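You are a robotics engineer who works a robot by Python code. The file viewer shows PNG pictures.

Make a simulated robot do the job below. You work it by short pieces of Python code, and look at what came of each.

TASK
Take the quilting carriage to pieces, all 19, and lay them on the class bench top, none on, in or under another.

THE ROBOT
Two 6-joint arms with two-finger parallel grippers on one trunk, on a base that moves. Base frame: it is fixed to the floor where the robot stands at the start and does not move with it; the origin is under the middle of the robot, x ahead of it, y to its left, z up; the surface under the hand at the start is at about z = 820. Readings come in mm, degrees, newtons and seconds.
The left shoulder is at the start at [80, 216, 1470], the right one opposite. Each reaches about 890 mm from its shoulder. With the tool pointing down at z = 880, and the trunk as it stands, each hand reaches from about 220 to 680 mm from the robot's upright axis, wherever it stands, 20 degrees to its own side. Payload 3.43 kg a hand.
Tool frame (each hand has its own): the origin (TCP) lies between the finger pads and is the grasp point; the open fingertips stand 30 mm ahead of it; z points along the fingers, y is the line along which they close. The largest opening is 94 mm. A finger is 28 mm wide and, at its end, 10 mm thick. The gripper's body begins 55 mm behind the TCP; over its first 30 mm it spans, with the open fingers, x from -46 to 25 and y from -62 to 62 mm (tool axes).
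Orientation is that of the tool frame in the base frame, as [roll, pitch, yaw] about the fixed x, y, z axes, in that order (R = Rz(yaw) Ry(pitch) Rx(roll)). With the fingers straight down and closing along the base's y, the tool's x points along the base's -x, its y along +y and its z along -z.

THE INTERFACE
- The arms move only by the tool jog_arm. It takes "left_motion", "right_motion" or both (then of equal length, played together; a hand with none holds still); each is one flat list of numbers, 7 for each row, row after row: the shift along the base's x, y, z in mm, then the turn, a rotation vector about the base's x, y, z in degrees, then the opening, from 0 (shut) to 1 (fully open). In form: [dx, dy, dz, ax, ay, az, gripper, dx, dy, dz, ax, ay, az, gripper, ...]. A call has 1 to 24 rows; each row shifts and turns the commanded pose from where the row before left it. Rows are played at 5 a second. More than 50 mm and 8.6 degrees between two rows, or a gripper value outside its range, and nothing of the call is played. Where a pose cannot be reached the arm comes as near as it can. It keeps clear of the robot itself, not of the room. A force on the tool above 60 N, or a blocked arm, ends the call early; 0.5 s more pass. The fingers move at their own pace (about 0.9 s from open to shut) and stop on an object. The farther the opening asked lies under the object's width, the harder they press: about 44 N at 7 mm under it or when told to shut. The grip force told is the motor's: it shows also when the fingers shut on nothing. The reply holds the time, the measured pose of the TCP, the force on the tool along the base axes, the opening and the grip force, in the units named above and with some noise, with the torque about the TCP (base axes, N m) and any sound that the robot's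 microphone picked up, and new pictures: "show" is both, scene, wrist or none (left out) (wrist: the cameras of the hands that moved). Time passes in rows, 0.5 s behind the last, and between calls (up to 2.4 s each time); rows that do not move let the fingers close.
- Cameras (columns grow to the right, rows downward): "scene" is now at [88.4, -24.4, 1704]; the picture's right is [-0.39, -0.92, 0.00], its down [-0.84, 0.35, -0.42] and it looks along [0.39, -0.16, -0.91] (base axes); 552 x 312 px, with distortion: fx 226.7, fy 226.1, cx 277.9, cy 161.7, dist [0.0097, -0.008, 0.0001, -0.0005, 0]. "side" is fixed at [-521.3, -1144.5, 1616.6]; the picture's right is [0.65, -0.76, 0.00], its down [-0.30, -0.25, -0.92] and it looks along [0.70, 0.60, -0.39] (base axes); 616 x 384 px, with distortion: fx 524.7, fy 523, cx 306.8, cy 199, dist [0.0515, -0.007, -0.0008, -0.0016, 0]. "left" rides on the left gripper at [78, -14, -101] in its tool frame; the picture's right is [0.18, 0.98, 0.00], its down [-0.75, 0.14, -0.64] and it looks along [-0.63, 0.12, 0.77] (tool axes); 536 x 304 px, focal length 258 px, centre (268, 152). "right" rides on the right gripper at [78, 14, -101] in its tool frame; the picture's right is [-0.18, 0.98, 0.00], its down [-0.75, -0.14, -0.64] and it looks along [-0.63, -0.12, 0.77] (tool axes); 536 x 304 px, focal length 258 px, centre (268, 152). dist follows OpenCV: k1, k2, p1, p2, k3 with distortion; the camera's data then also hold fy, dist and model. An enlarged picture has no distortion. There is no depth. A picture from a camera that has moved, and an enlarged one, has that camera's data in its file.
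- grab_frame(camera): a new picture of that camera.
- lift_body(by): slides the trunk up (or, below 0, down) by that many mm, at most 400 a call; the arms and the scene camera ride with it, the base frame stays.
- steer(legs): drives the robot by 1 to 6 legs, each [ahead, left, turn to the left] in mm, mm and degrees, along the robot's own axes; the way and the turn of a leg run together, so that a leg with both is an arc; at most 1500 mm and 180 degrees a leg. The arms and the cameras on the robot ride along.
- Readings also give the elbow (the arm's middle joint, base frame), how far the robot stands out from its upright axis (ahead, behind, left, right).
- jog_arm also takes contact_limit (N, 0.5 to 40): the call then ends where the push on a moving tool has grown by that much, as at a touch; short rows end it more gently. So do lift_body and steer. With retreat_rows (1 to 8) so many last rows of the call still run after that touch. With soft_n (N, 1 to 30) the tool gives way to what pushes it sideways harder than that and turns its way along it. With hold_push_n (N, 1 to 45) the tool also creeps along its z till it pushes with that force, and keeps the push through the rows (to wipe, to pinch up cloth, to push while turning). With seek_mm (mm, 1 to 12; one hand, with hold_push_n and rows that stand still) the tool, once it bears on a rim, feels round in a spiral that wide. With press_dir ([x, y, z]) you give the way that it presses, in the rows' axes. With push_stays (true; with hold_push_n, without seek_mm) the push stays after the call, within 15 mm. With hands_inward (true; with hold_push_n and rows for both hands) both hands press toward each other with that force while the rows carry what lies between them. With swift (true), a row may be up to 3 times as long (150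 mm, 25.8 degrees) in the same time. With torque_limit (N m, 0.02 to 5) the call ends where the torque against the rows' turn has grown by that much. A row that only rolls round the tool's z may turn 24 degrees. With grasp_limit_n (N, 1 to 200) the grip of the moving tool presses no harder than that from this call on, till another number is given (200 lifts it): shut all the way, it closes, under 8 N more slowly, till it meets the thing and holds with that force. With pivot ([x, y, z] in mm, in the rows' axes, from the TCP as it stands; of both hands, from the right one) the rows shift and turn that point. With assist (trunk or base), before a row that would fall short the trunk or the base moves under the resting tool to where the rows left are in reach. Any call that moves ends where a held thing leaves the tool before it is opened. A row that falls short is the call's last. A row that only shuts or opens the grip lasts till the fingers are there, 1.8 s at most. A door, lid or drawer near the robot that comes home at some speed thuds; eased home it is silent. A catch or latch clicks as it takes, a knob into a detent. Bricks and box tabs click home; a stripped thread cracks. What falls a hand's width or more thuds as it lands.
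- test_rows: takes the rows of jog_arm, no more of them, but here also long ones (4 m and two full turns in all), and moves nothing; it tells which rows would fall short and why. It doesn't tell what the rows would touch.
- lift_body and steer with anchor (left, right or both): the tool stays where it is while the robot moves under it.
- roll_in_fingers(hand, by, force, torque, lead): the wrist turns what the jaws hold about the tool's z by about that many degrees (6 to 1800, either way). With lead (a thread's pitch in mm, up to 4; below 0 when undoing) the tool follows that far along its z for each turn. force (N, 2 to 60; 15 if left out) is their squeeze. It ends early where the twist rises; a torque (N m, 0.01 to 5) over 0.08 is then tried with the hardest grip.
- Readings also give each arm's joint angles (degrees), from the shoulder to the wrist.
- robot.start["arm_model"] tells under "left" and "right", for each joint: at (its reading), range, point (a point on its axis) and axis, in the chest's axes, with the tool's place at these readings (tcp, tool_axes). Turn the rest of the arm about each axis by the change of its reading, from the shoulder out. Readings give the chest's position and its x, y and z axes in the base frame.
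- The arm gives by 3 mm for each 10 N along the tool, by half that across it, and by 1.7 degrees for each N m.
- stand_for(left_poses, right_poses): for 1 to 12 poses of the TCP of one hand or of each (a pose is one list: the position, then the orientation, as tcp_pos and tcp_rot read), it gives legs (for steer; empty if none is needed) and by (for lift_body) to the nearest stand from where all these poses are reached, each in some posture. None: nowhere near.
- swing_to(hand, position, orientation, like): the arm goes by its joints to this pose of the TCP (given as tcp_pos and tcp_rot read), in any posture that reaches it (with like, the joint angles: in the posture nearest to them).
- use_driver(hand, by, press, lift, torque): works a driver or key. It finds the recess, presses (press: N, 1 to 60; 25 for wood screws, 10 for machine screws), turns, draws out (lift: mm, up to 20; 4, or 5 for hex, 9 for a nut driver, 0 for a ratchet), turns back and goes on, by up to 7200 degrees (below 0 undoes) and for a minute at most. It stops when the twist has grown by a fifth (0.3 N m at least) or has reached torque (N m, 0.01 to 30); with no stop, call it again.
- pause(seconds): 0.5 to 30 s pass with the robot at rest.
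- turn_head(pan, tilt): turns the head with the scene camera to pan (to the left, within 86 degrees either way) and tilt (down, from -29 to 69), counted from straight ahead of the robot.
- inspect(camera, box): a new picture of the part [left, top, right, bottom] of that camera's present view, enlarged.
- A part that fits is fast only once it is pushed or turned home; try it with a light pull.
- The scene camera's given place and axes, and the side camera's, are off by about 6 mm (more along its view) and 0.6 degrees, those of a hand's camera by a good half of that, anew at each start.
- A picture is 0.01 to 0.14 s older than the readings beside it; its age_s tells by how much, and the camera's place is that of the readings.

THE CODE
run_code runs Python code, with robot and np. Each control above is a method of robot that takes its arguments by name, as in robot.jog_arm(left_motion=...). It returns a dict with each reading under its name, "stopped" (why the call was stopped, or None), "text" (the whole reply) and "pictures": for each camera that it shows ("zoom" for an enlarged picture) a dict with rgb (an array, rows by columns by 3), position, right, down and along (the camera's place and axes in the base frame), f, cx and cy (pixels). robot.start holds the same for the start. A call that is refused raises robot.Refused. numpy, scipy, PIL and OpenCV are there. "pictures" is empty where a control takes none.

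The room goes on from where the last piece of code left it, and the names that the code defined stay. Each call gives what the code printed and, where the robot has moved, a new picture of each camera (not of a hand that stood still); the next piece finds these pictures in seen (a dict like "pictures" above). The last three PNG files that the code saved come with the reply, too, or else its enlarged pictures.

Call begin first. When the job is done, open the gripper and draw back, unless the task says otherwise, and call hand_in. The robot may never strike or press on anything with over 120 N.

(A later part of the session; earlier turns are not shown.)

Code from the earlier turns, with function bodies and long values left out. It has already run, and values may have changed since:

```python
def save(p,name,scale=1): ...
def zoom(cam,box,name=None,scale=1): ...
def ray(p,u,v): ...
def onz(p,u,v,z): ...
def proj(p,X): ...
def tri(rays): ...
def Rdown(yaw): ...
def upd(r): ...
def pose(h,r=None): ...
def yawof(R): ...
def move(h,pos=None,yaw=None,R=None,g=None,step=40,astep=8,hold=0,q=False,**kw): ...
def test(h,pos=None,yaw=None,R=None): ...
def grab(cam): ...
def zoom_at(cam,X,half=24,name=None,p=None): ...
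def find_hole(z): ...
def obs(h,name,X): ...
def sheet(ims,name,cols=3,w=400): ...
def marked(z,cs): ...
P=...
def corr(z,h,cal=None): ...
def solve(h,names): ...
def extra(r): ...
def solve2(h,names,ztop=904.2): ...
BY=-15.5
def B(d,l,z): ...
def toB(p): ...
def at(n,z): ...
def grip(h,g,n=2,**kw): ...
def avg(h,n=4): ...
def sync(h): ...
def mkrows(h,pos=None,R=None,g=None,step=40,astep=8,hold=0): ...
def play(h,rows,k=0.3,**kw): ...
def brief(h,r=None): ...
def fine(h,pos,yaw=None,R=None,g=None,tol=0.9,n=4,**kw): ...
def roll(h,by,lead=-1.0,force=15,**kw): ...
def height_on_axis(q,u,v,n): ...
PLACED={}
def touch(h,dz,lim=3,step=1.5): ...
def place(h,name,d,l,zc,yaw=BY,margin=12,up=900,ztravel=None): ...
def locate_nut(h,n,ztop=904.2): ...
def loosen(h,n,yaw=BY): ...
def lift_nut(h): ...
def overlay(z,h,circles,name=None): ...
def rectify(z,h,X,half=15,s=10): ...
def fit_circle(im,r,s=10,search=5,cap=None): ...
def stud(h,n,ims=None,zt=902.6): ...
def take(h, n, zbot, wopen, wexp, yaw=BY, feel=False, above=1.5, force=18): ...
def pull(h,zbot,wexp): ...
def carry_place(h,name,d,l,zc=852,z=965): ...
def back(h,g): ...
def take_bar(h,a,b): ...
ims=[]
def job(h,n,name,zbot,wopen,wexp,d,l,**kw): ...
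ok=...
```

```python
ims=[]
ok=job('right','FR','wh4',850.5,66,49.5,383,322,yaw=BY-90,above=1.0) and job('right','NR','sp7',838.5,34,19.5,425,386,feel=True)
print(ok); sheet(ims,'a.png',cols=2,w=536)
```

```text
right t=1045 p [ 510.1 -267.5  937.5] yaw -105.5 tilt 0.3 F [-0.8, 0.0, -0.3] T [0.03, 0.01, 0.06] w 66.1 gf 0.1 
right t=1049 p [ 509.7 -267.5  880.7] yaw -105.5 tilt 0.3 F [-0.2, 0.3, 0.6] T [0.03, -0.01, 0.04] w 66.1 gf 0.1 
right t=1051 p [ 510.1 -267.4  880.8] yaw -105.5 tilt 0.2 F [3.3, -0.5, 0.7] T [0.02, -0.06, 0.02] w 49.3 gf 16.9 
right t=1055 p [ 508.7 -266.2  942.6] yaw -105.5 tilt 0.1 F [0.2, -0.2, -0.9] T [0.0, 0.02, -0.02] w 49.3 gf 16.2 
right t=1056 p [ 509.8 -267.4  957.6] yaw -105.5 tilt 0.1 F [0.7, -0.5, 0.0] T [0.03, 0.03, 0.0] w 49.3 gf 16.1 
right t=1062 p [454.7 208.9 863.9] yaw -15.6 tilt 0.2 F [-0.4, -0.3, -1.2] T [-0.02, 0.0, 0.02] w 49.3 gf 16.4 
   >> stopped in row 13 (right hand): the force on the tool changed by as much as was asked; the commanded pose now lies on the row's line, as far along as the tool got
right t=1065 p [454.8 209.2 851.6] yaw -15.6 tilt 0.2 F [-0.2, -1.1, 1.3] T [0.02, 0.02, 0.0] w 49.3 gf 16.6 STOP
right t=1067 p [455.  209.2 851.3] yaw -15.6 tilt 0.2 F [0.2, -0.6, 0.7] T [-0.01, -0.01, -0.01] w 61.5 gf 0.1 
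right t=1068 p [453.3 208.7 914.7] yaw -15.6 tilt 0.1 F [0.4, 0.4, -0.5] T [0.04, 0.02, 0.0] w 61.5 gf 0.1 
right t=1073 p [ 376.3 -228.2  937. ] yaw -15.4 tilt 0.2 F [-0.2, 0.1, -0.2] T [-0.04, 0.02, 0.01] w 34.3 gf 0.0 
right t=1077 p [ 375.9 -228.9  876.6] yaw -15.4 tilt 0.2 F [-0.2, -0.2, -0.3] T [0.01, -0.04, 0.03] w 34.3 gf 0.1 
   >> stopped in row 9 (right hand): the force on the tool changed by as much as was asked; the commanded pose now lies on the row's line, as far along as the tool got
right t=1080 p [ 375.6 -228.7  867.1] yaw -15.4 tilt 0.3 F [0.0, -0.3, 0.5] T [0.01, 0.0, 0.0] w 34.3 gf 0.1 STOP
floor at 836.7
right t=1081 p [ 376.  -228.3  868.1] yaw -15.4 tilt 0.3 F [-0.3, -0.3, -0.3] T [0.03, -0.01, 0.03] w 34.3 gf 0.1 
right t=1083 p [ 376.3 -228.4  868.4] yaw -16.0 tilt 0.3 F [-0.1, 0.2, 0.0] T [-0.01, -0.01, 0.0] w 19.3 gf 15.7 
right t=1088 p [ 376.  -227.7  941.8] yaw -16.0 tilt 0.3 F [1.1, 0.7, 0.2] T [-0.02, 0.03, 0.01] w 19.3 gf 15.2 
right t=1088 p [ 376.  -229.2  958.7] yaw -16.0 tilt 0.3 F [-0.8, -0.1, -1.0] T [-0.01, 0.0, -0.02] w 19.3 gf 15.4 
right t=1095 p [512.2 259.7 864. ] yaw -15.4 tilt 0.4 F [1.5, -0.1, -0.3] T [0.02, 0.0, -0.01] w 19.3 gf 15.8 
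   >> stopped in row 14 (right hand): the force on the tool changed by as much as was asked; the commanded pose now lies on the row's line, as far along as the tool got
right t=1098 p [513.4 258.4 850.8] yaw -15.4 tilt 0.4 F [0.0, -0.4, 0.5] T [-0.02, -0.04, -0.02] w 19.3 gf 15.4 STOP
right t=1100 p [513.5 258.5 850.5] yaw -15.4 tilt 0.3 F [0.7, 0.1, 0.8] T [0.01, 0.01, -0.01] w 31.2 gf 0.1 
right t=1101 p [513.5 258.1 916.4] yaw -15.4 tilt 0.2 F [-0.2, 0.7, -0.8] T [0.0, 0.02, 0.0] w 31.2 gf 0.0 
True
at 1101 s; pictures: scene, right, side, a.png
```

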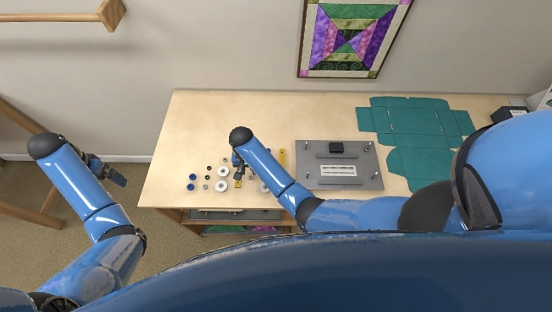

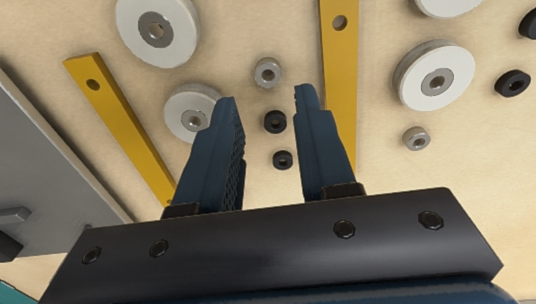

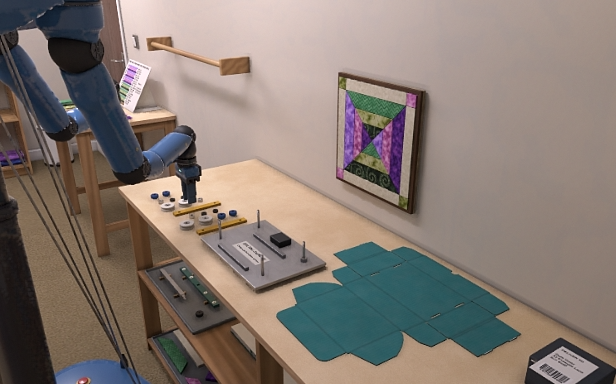

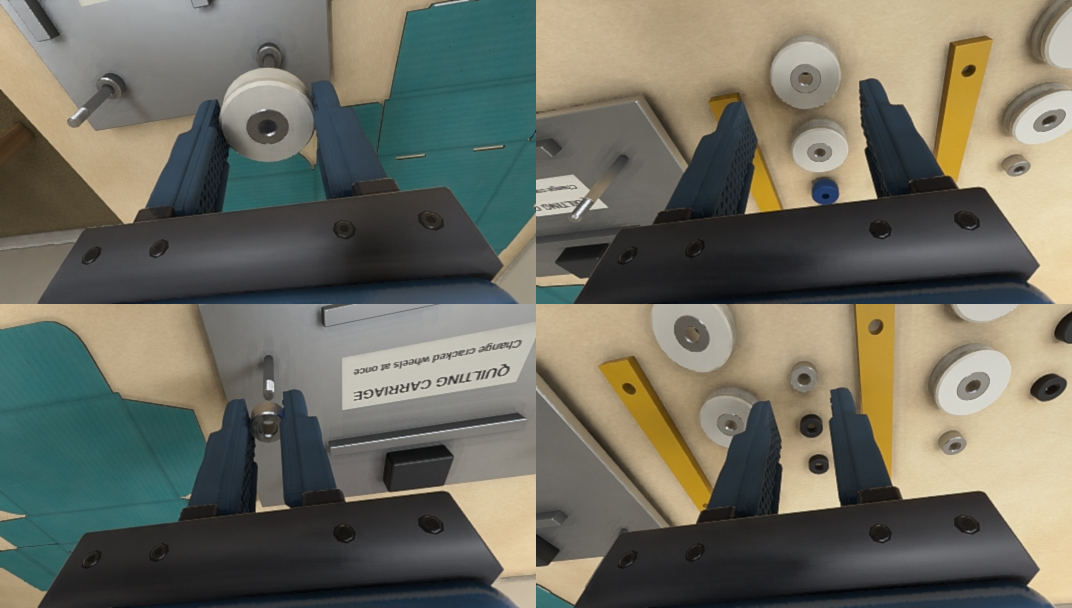

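```python
ims=[]
ok=job('right','FR','sp8',838.5,34,19.5,380,387,feel=True)
print(ok,len(PLACED))
if ok:
    move('right',B(400,380,990),BY,g=1)
    move('right',B(500,20,1010),BY,g=1)
    move('right',[480,-330,1000],BY,g=1)
    sc=grab('scene')
    a=proj(sc,B(600,680,820)); b=proj(sc,B(320,180,820)); print(a,b)
    zoom('scene',[170,130,310,209],'a.png',2)
    zoom('side',[135,170,335,295],'b.png',2)
    sheet(ims,'c.png',cols=2,w=536)
```

```text
right t=1106 p [ 508.9 -267.4  937.4] yaw -15.4 tilt 0.1 F [-0.2, -0.3, 0.2] T [-0.03, 0.04, 0.02] w 34.0 gf 0.0 
right t=1110 p [ 509.9 -267.7  875.5] yaw -15.4 tilt 0.1 F [0.0, 0.8, -0.7] T [0.0, -0.01, 0.02] w 34.0 gf 0.1 
   >> stopped in row 12 (right hand): the force on the tool changed by as much as was asked; the commanded pose now lies on the row's line, as far along as the tool got
right t=1113 p [ 510.2 -268.3  868. ] yaw -15.4 tilt 0.1 F [-0.8, 0.4, 0.0] T [-0.01, 0.02, 0.01] w 34.0 gf 0.0 STOP
floor at 837.6
right t=1115 p [ 510.2 -266.7  870. ] yaw -15.5 tilt 0.1 F [-0.2, 0.7, -0.2] T [0.0, -0.03, 0.01] w 34.0 gf 0.0 
right t=1117 p [ 510.7 -266.5  870.3] yaw -15.5 tilt 0.1 F [0.0, 2.7, 0.1] T [0.07, 0.0, 0.01] w 19.4 gf 14.6 
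right t=1122 p [ 510.4 -265.3  944.6] yaw -15.5 tilt 0.0 F [-0.1, -0.4, -0.2] T [-0.01, -0.01, 0.0] w 19.4 gf 15.8 
right t=1123 p [ 510.6 -267.1  959. ] yaw -15.5 tilt 0.0 F [-0.2, -0.2, -0.2] T [-0.01, -0.02, 0.0] w 19.4 gf 15.1 
right t=1129 p [470.1 271.6 864.4] yaw -15.4 tilt 0.3 F [0.9, -0.1, -1.0] T [0.01, 0.01, 0.0] w 19.4 gf 15.8 
   >> stopped in row 13 (right hand): the force on the tool changed by as much as was asked; the commanded pose now lies on the row's line, as far along as the tool got
right t=1132 p [468.3 272.3 850.1] yaw -15.5 tilt 0.2 F [0.7, -0.6, 1.2] T [0.02, 0.01, -0.01] w 19.4 gf 15.4 STOP
right t=1134 p [468.5 272.  849.8] yaw -15.5 tilt 0.2 F [-0.1, 0.2, 0.6] T [-0.01, 0.03, 0.03] w 31.3 gf 0.1 
right t=1136 p [468.  272.7 914.2] yaw -15.4 tilt 0.2 F [0.9, 0.0, 0.2] T [-0.02, 0.0, 0.03] w 31.3 gf 0.2 
True 18
right t=1137 p [486.7 261.5 992.2] yaw -15.4 tilt 0.1 F [0.5, -0.5, 0.8] T [0.03, 0.01, 0.0] w 93.4 gf 0.1 
right t=1139 p [ 490.5 -113.8 1009.7] yaw -15.4 tilt 0.1 F [-0.2, 1.0, 0.4] T [-0.01, 0.0, 0.0] w 93.4 gf 0.1 
right t=1141 p [ 481.8 -329.4  999.3] yaw -15.4 tilt 0.1 F [0.5, 0.7, 0.0] T [-0.02, 0.03, 0.03] w 93.4 gf 0.1 
[190.78 143.1 ] [303.03 202.83]
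at 1141 s; pictures: scene, right, side, a.png, b.png, c.png
```

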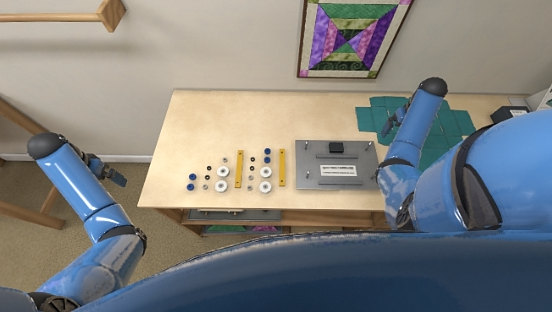

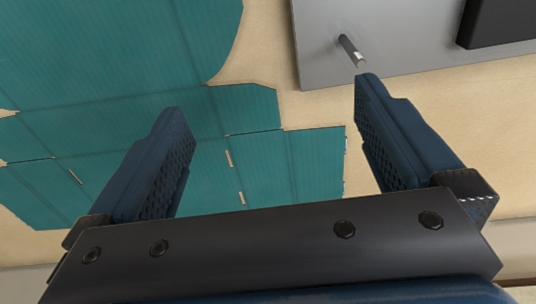

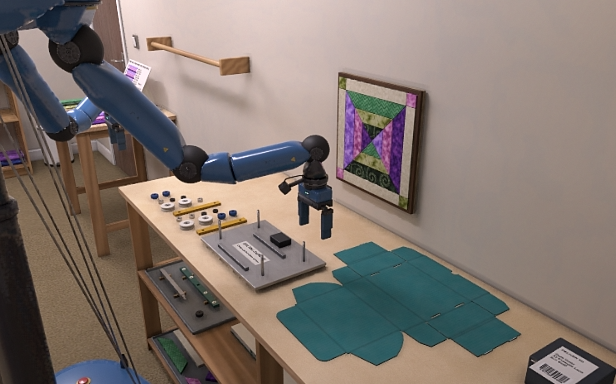

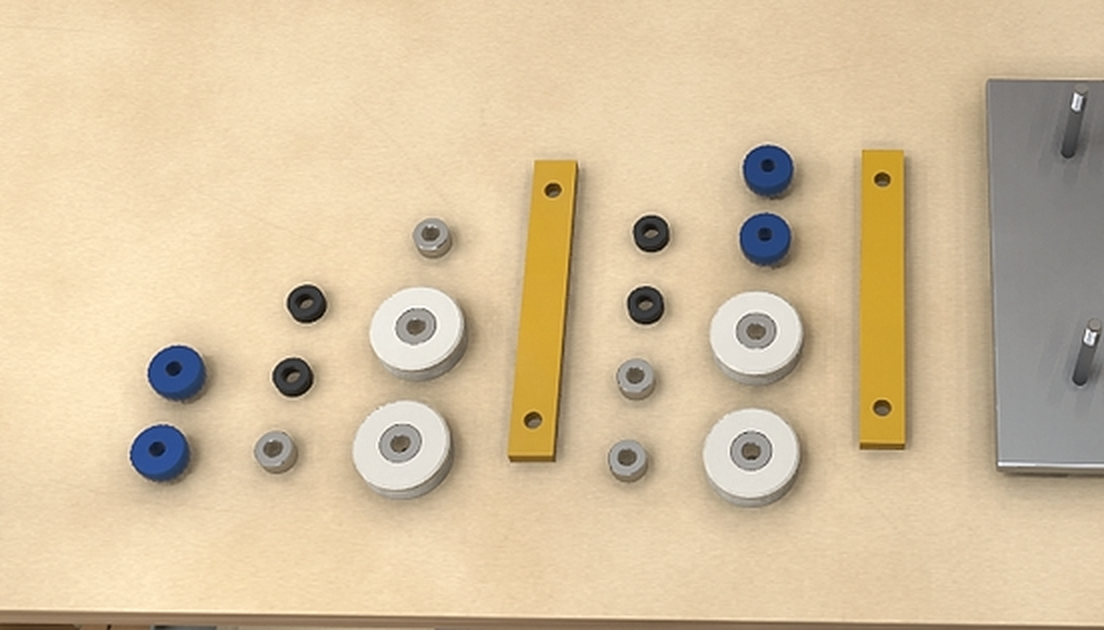

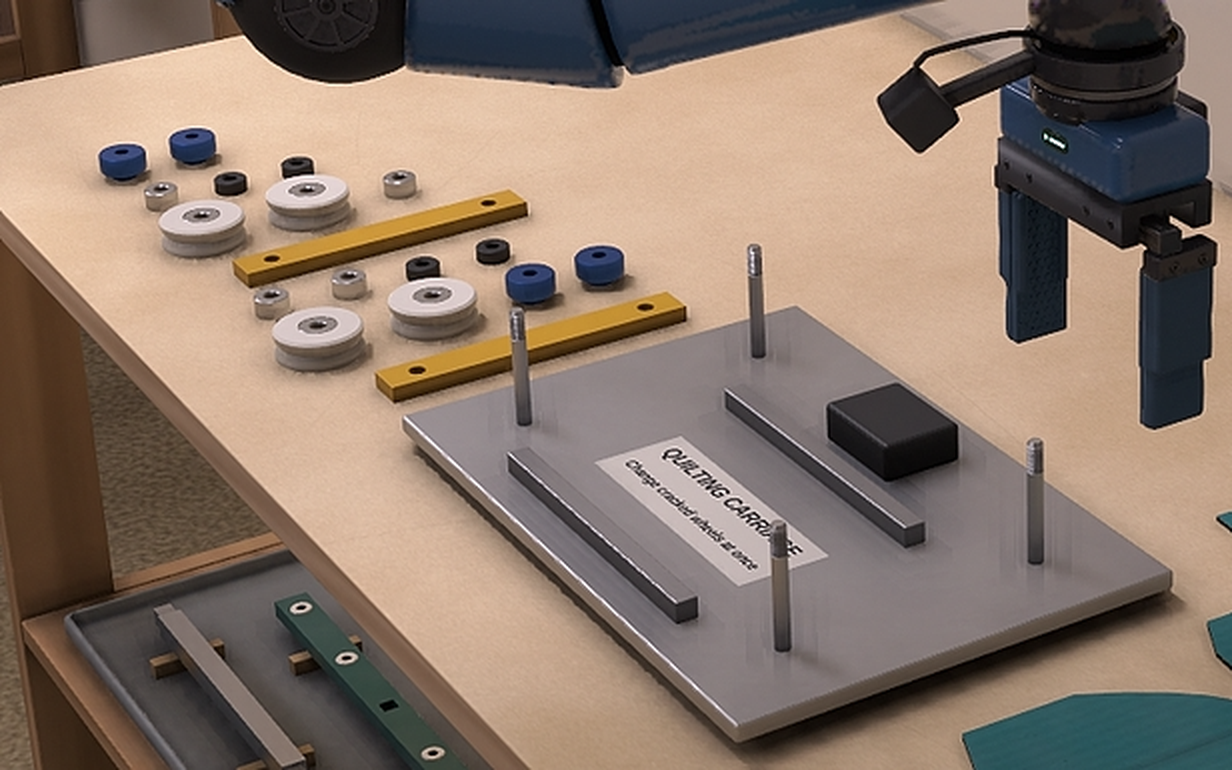

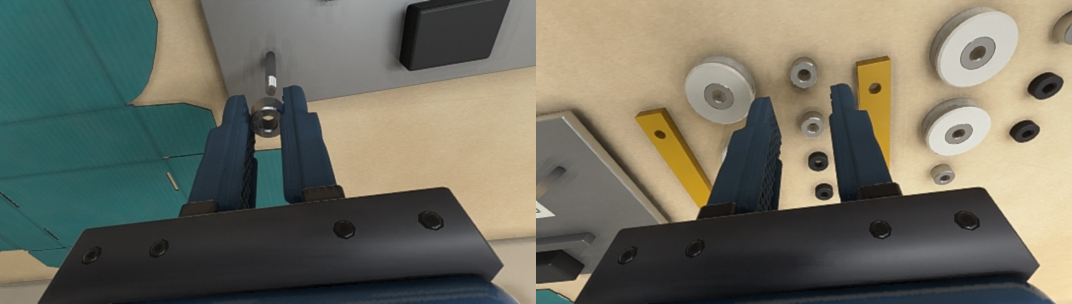

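```python
move('right',[440,-430,1020],BY,g=1)
r=upd(robot.pause(seconds=3)); extra(r); brief('left'); brief('right')
zoom('scene',[170,110,400,240],'a.png',2);
```

```text
right t=1142 p [ 437.7 -431.3 1019.5] yaw -15.3 tilt 0.0 F [-0.5, 0.3, 0.7] T [0.03, 0.0, 0.01] w 93.4 gf 0.1 
left t=1145 p [ 542.8  726.2 1013.2] yaw -15.6 tilt 0.4 F [1.4, -0.1, 0.0] T [0.01, 0.02, -0.01] w 93.6 gf 0.0 
right t=1145 p [ 438.4 -429.3 1019.8] yaw -15.5 tilt 0.1 F [0.1, -0.4, 0.3] T [-0.02, 0.04, 0.05] w 93.4 gf 0.0
at 1145 s; pictures: scene, right, side, a.png
```

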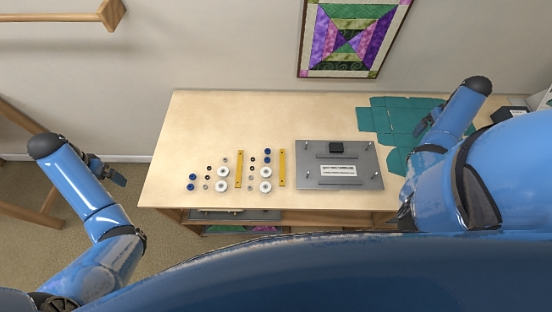

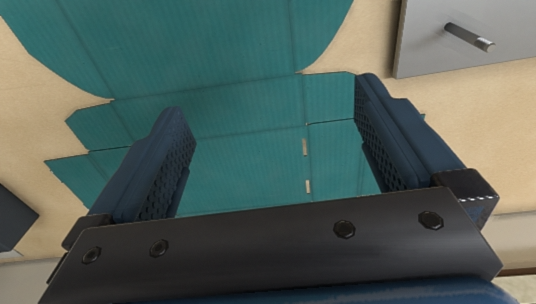

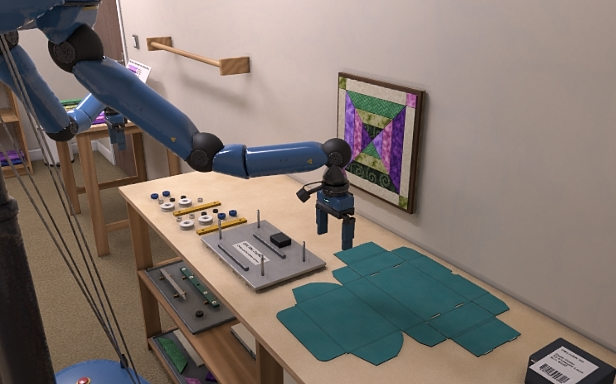

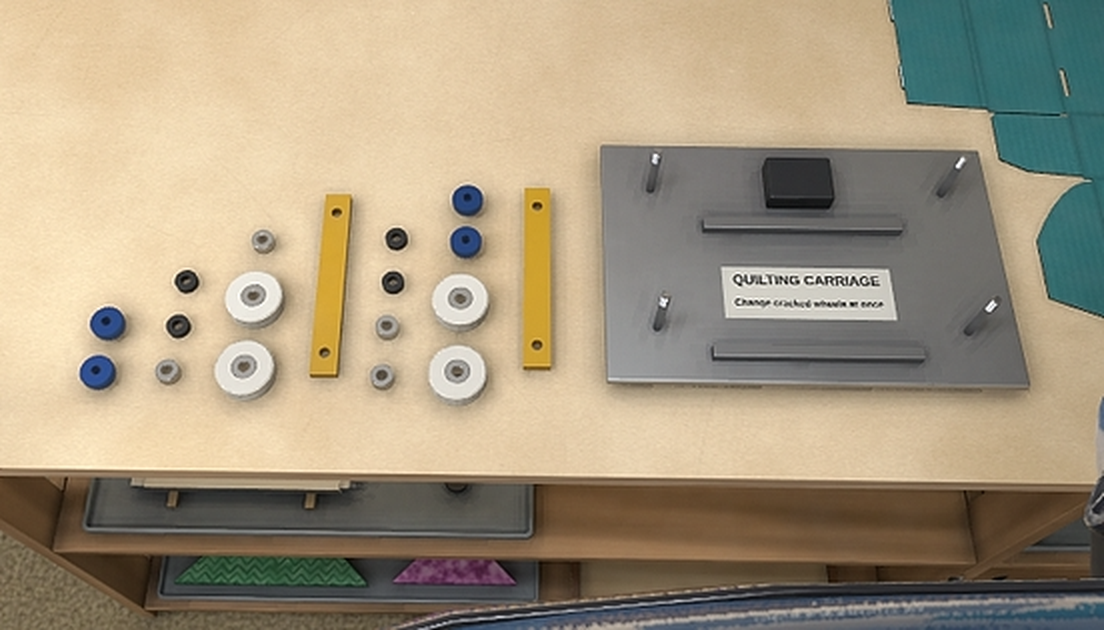

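Request:
hand_in()

```text
Handed in.
```

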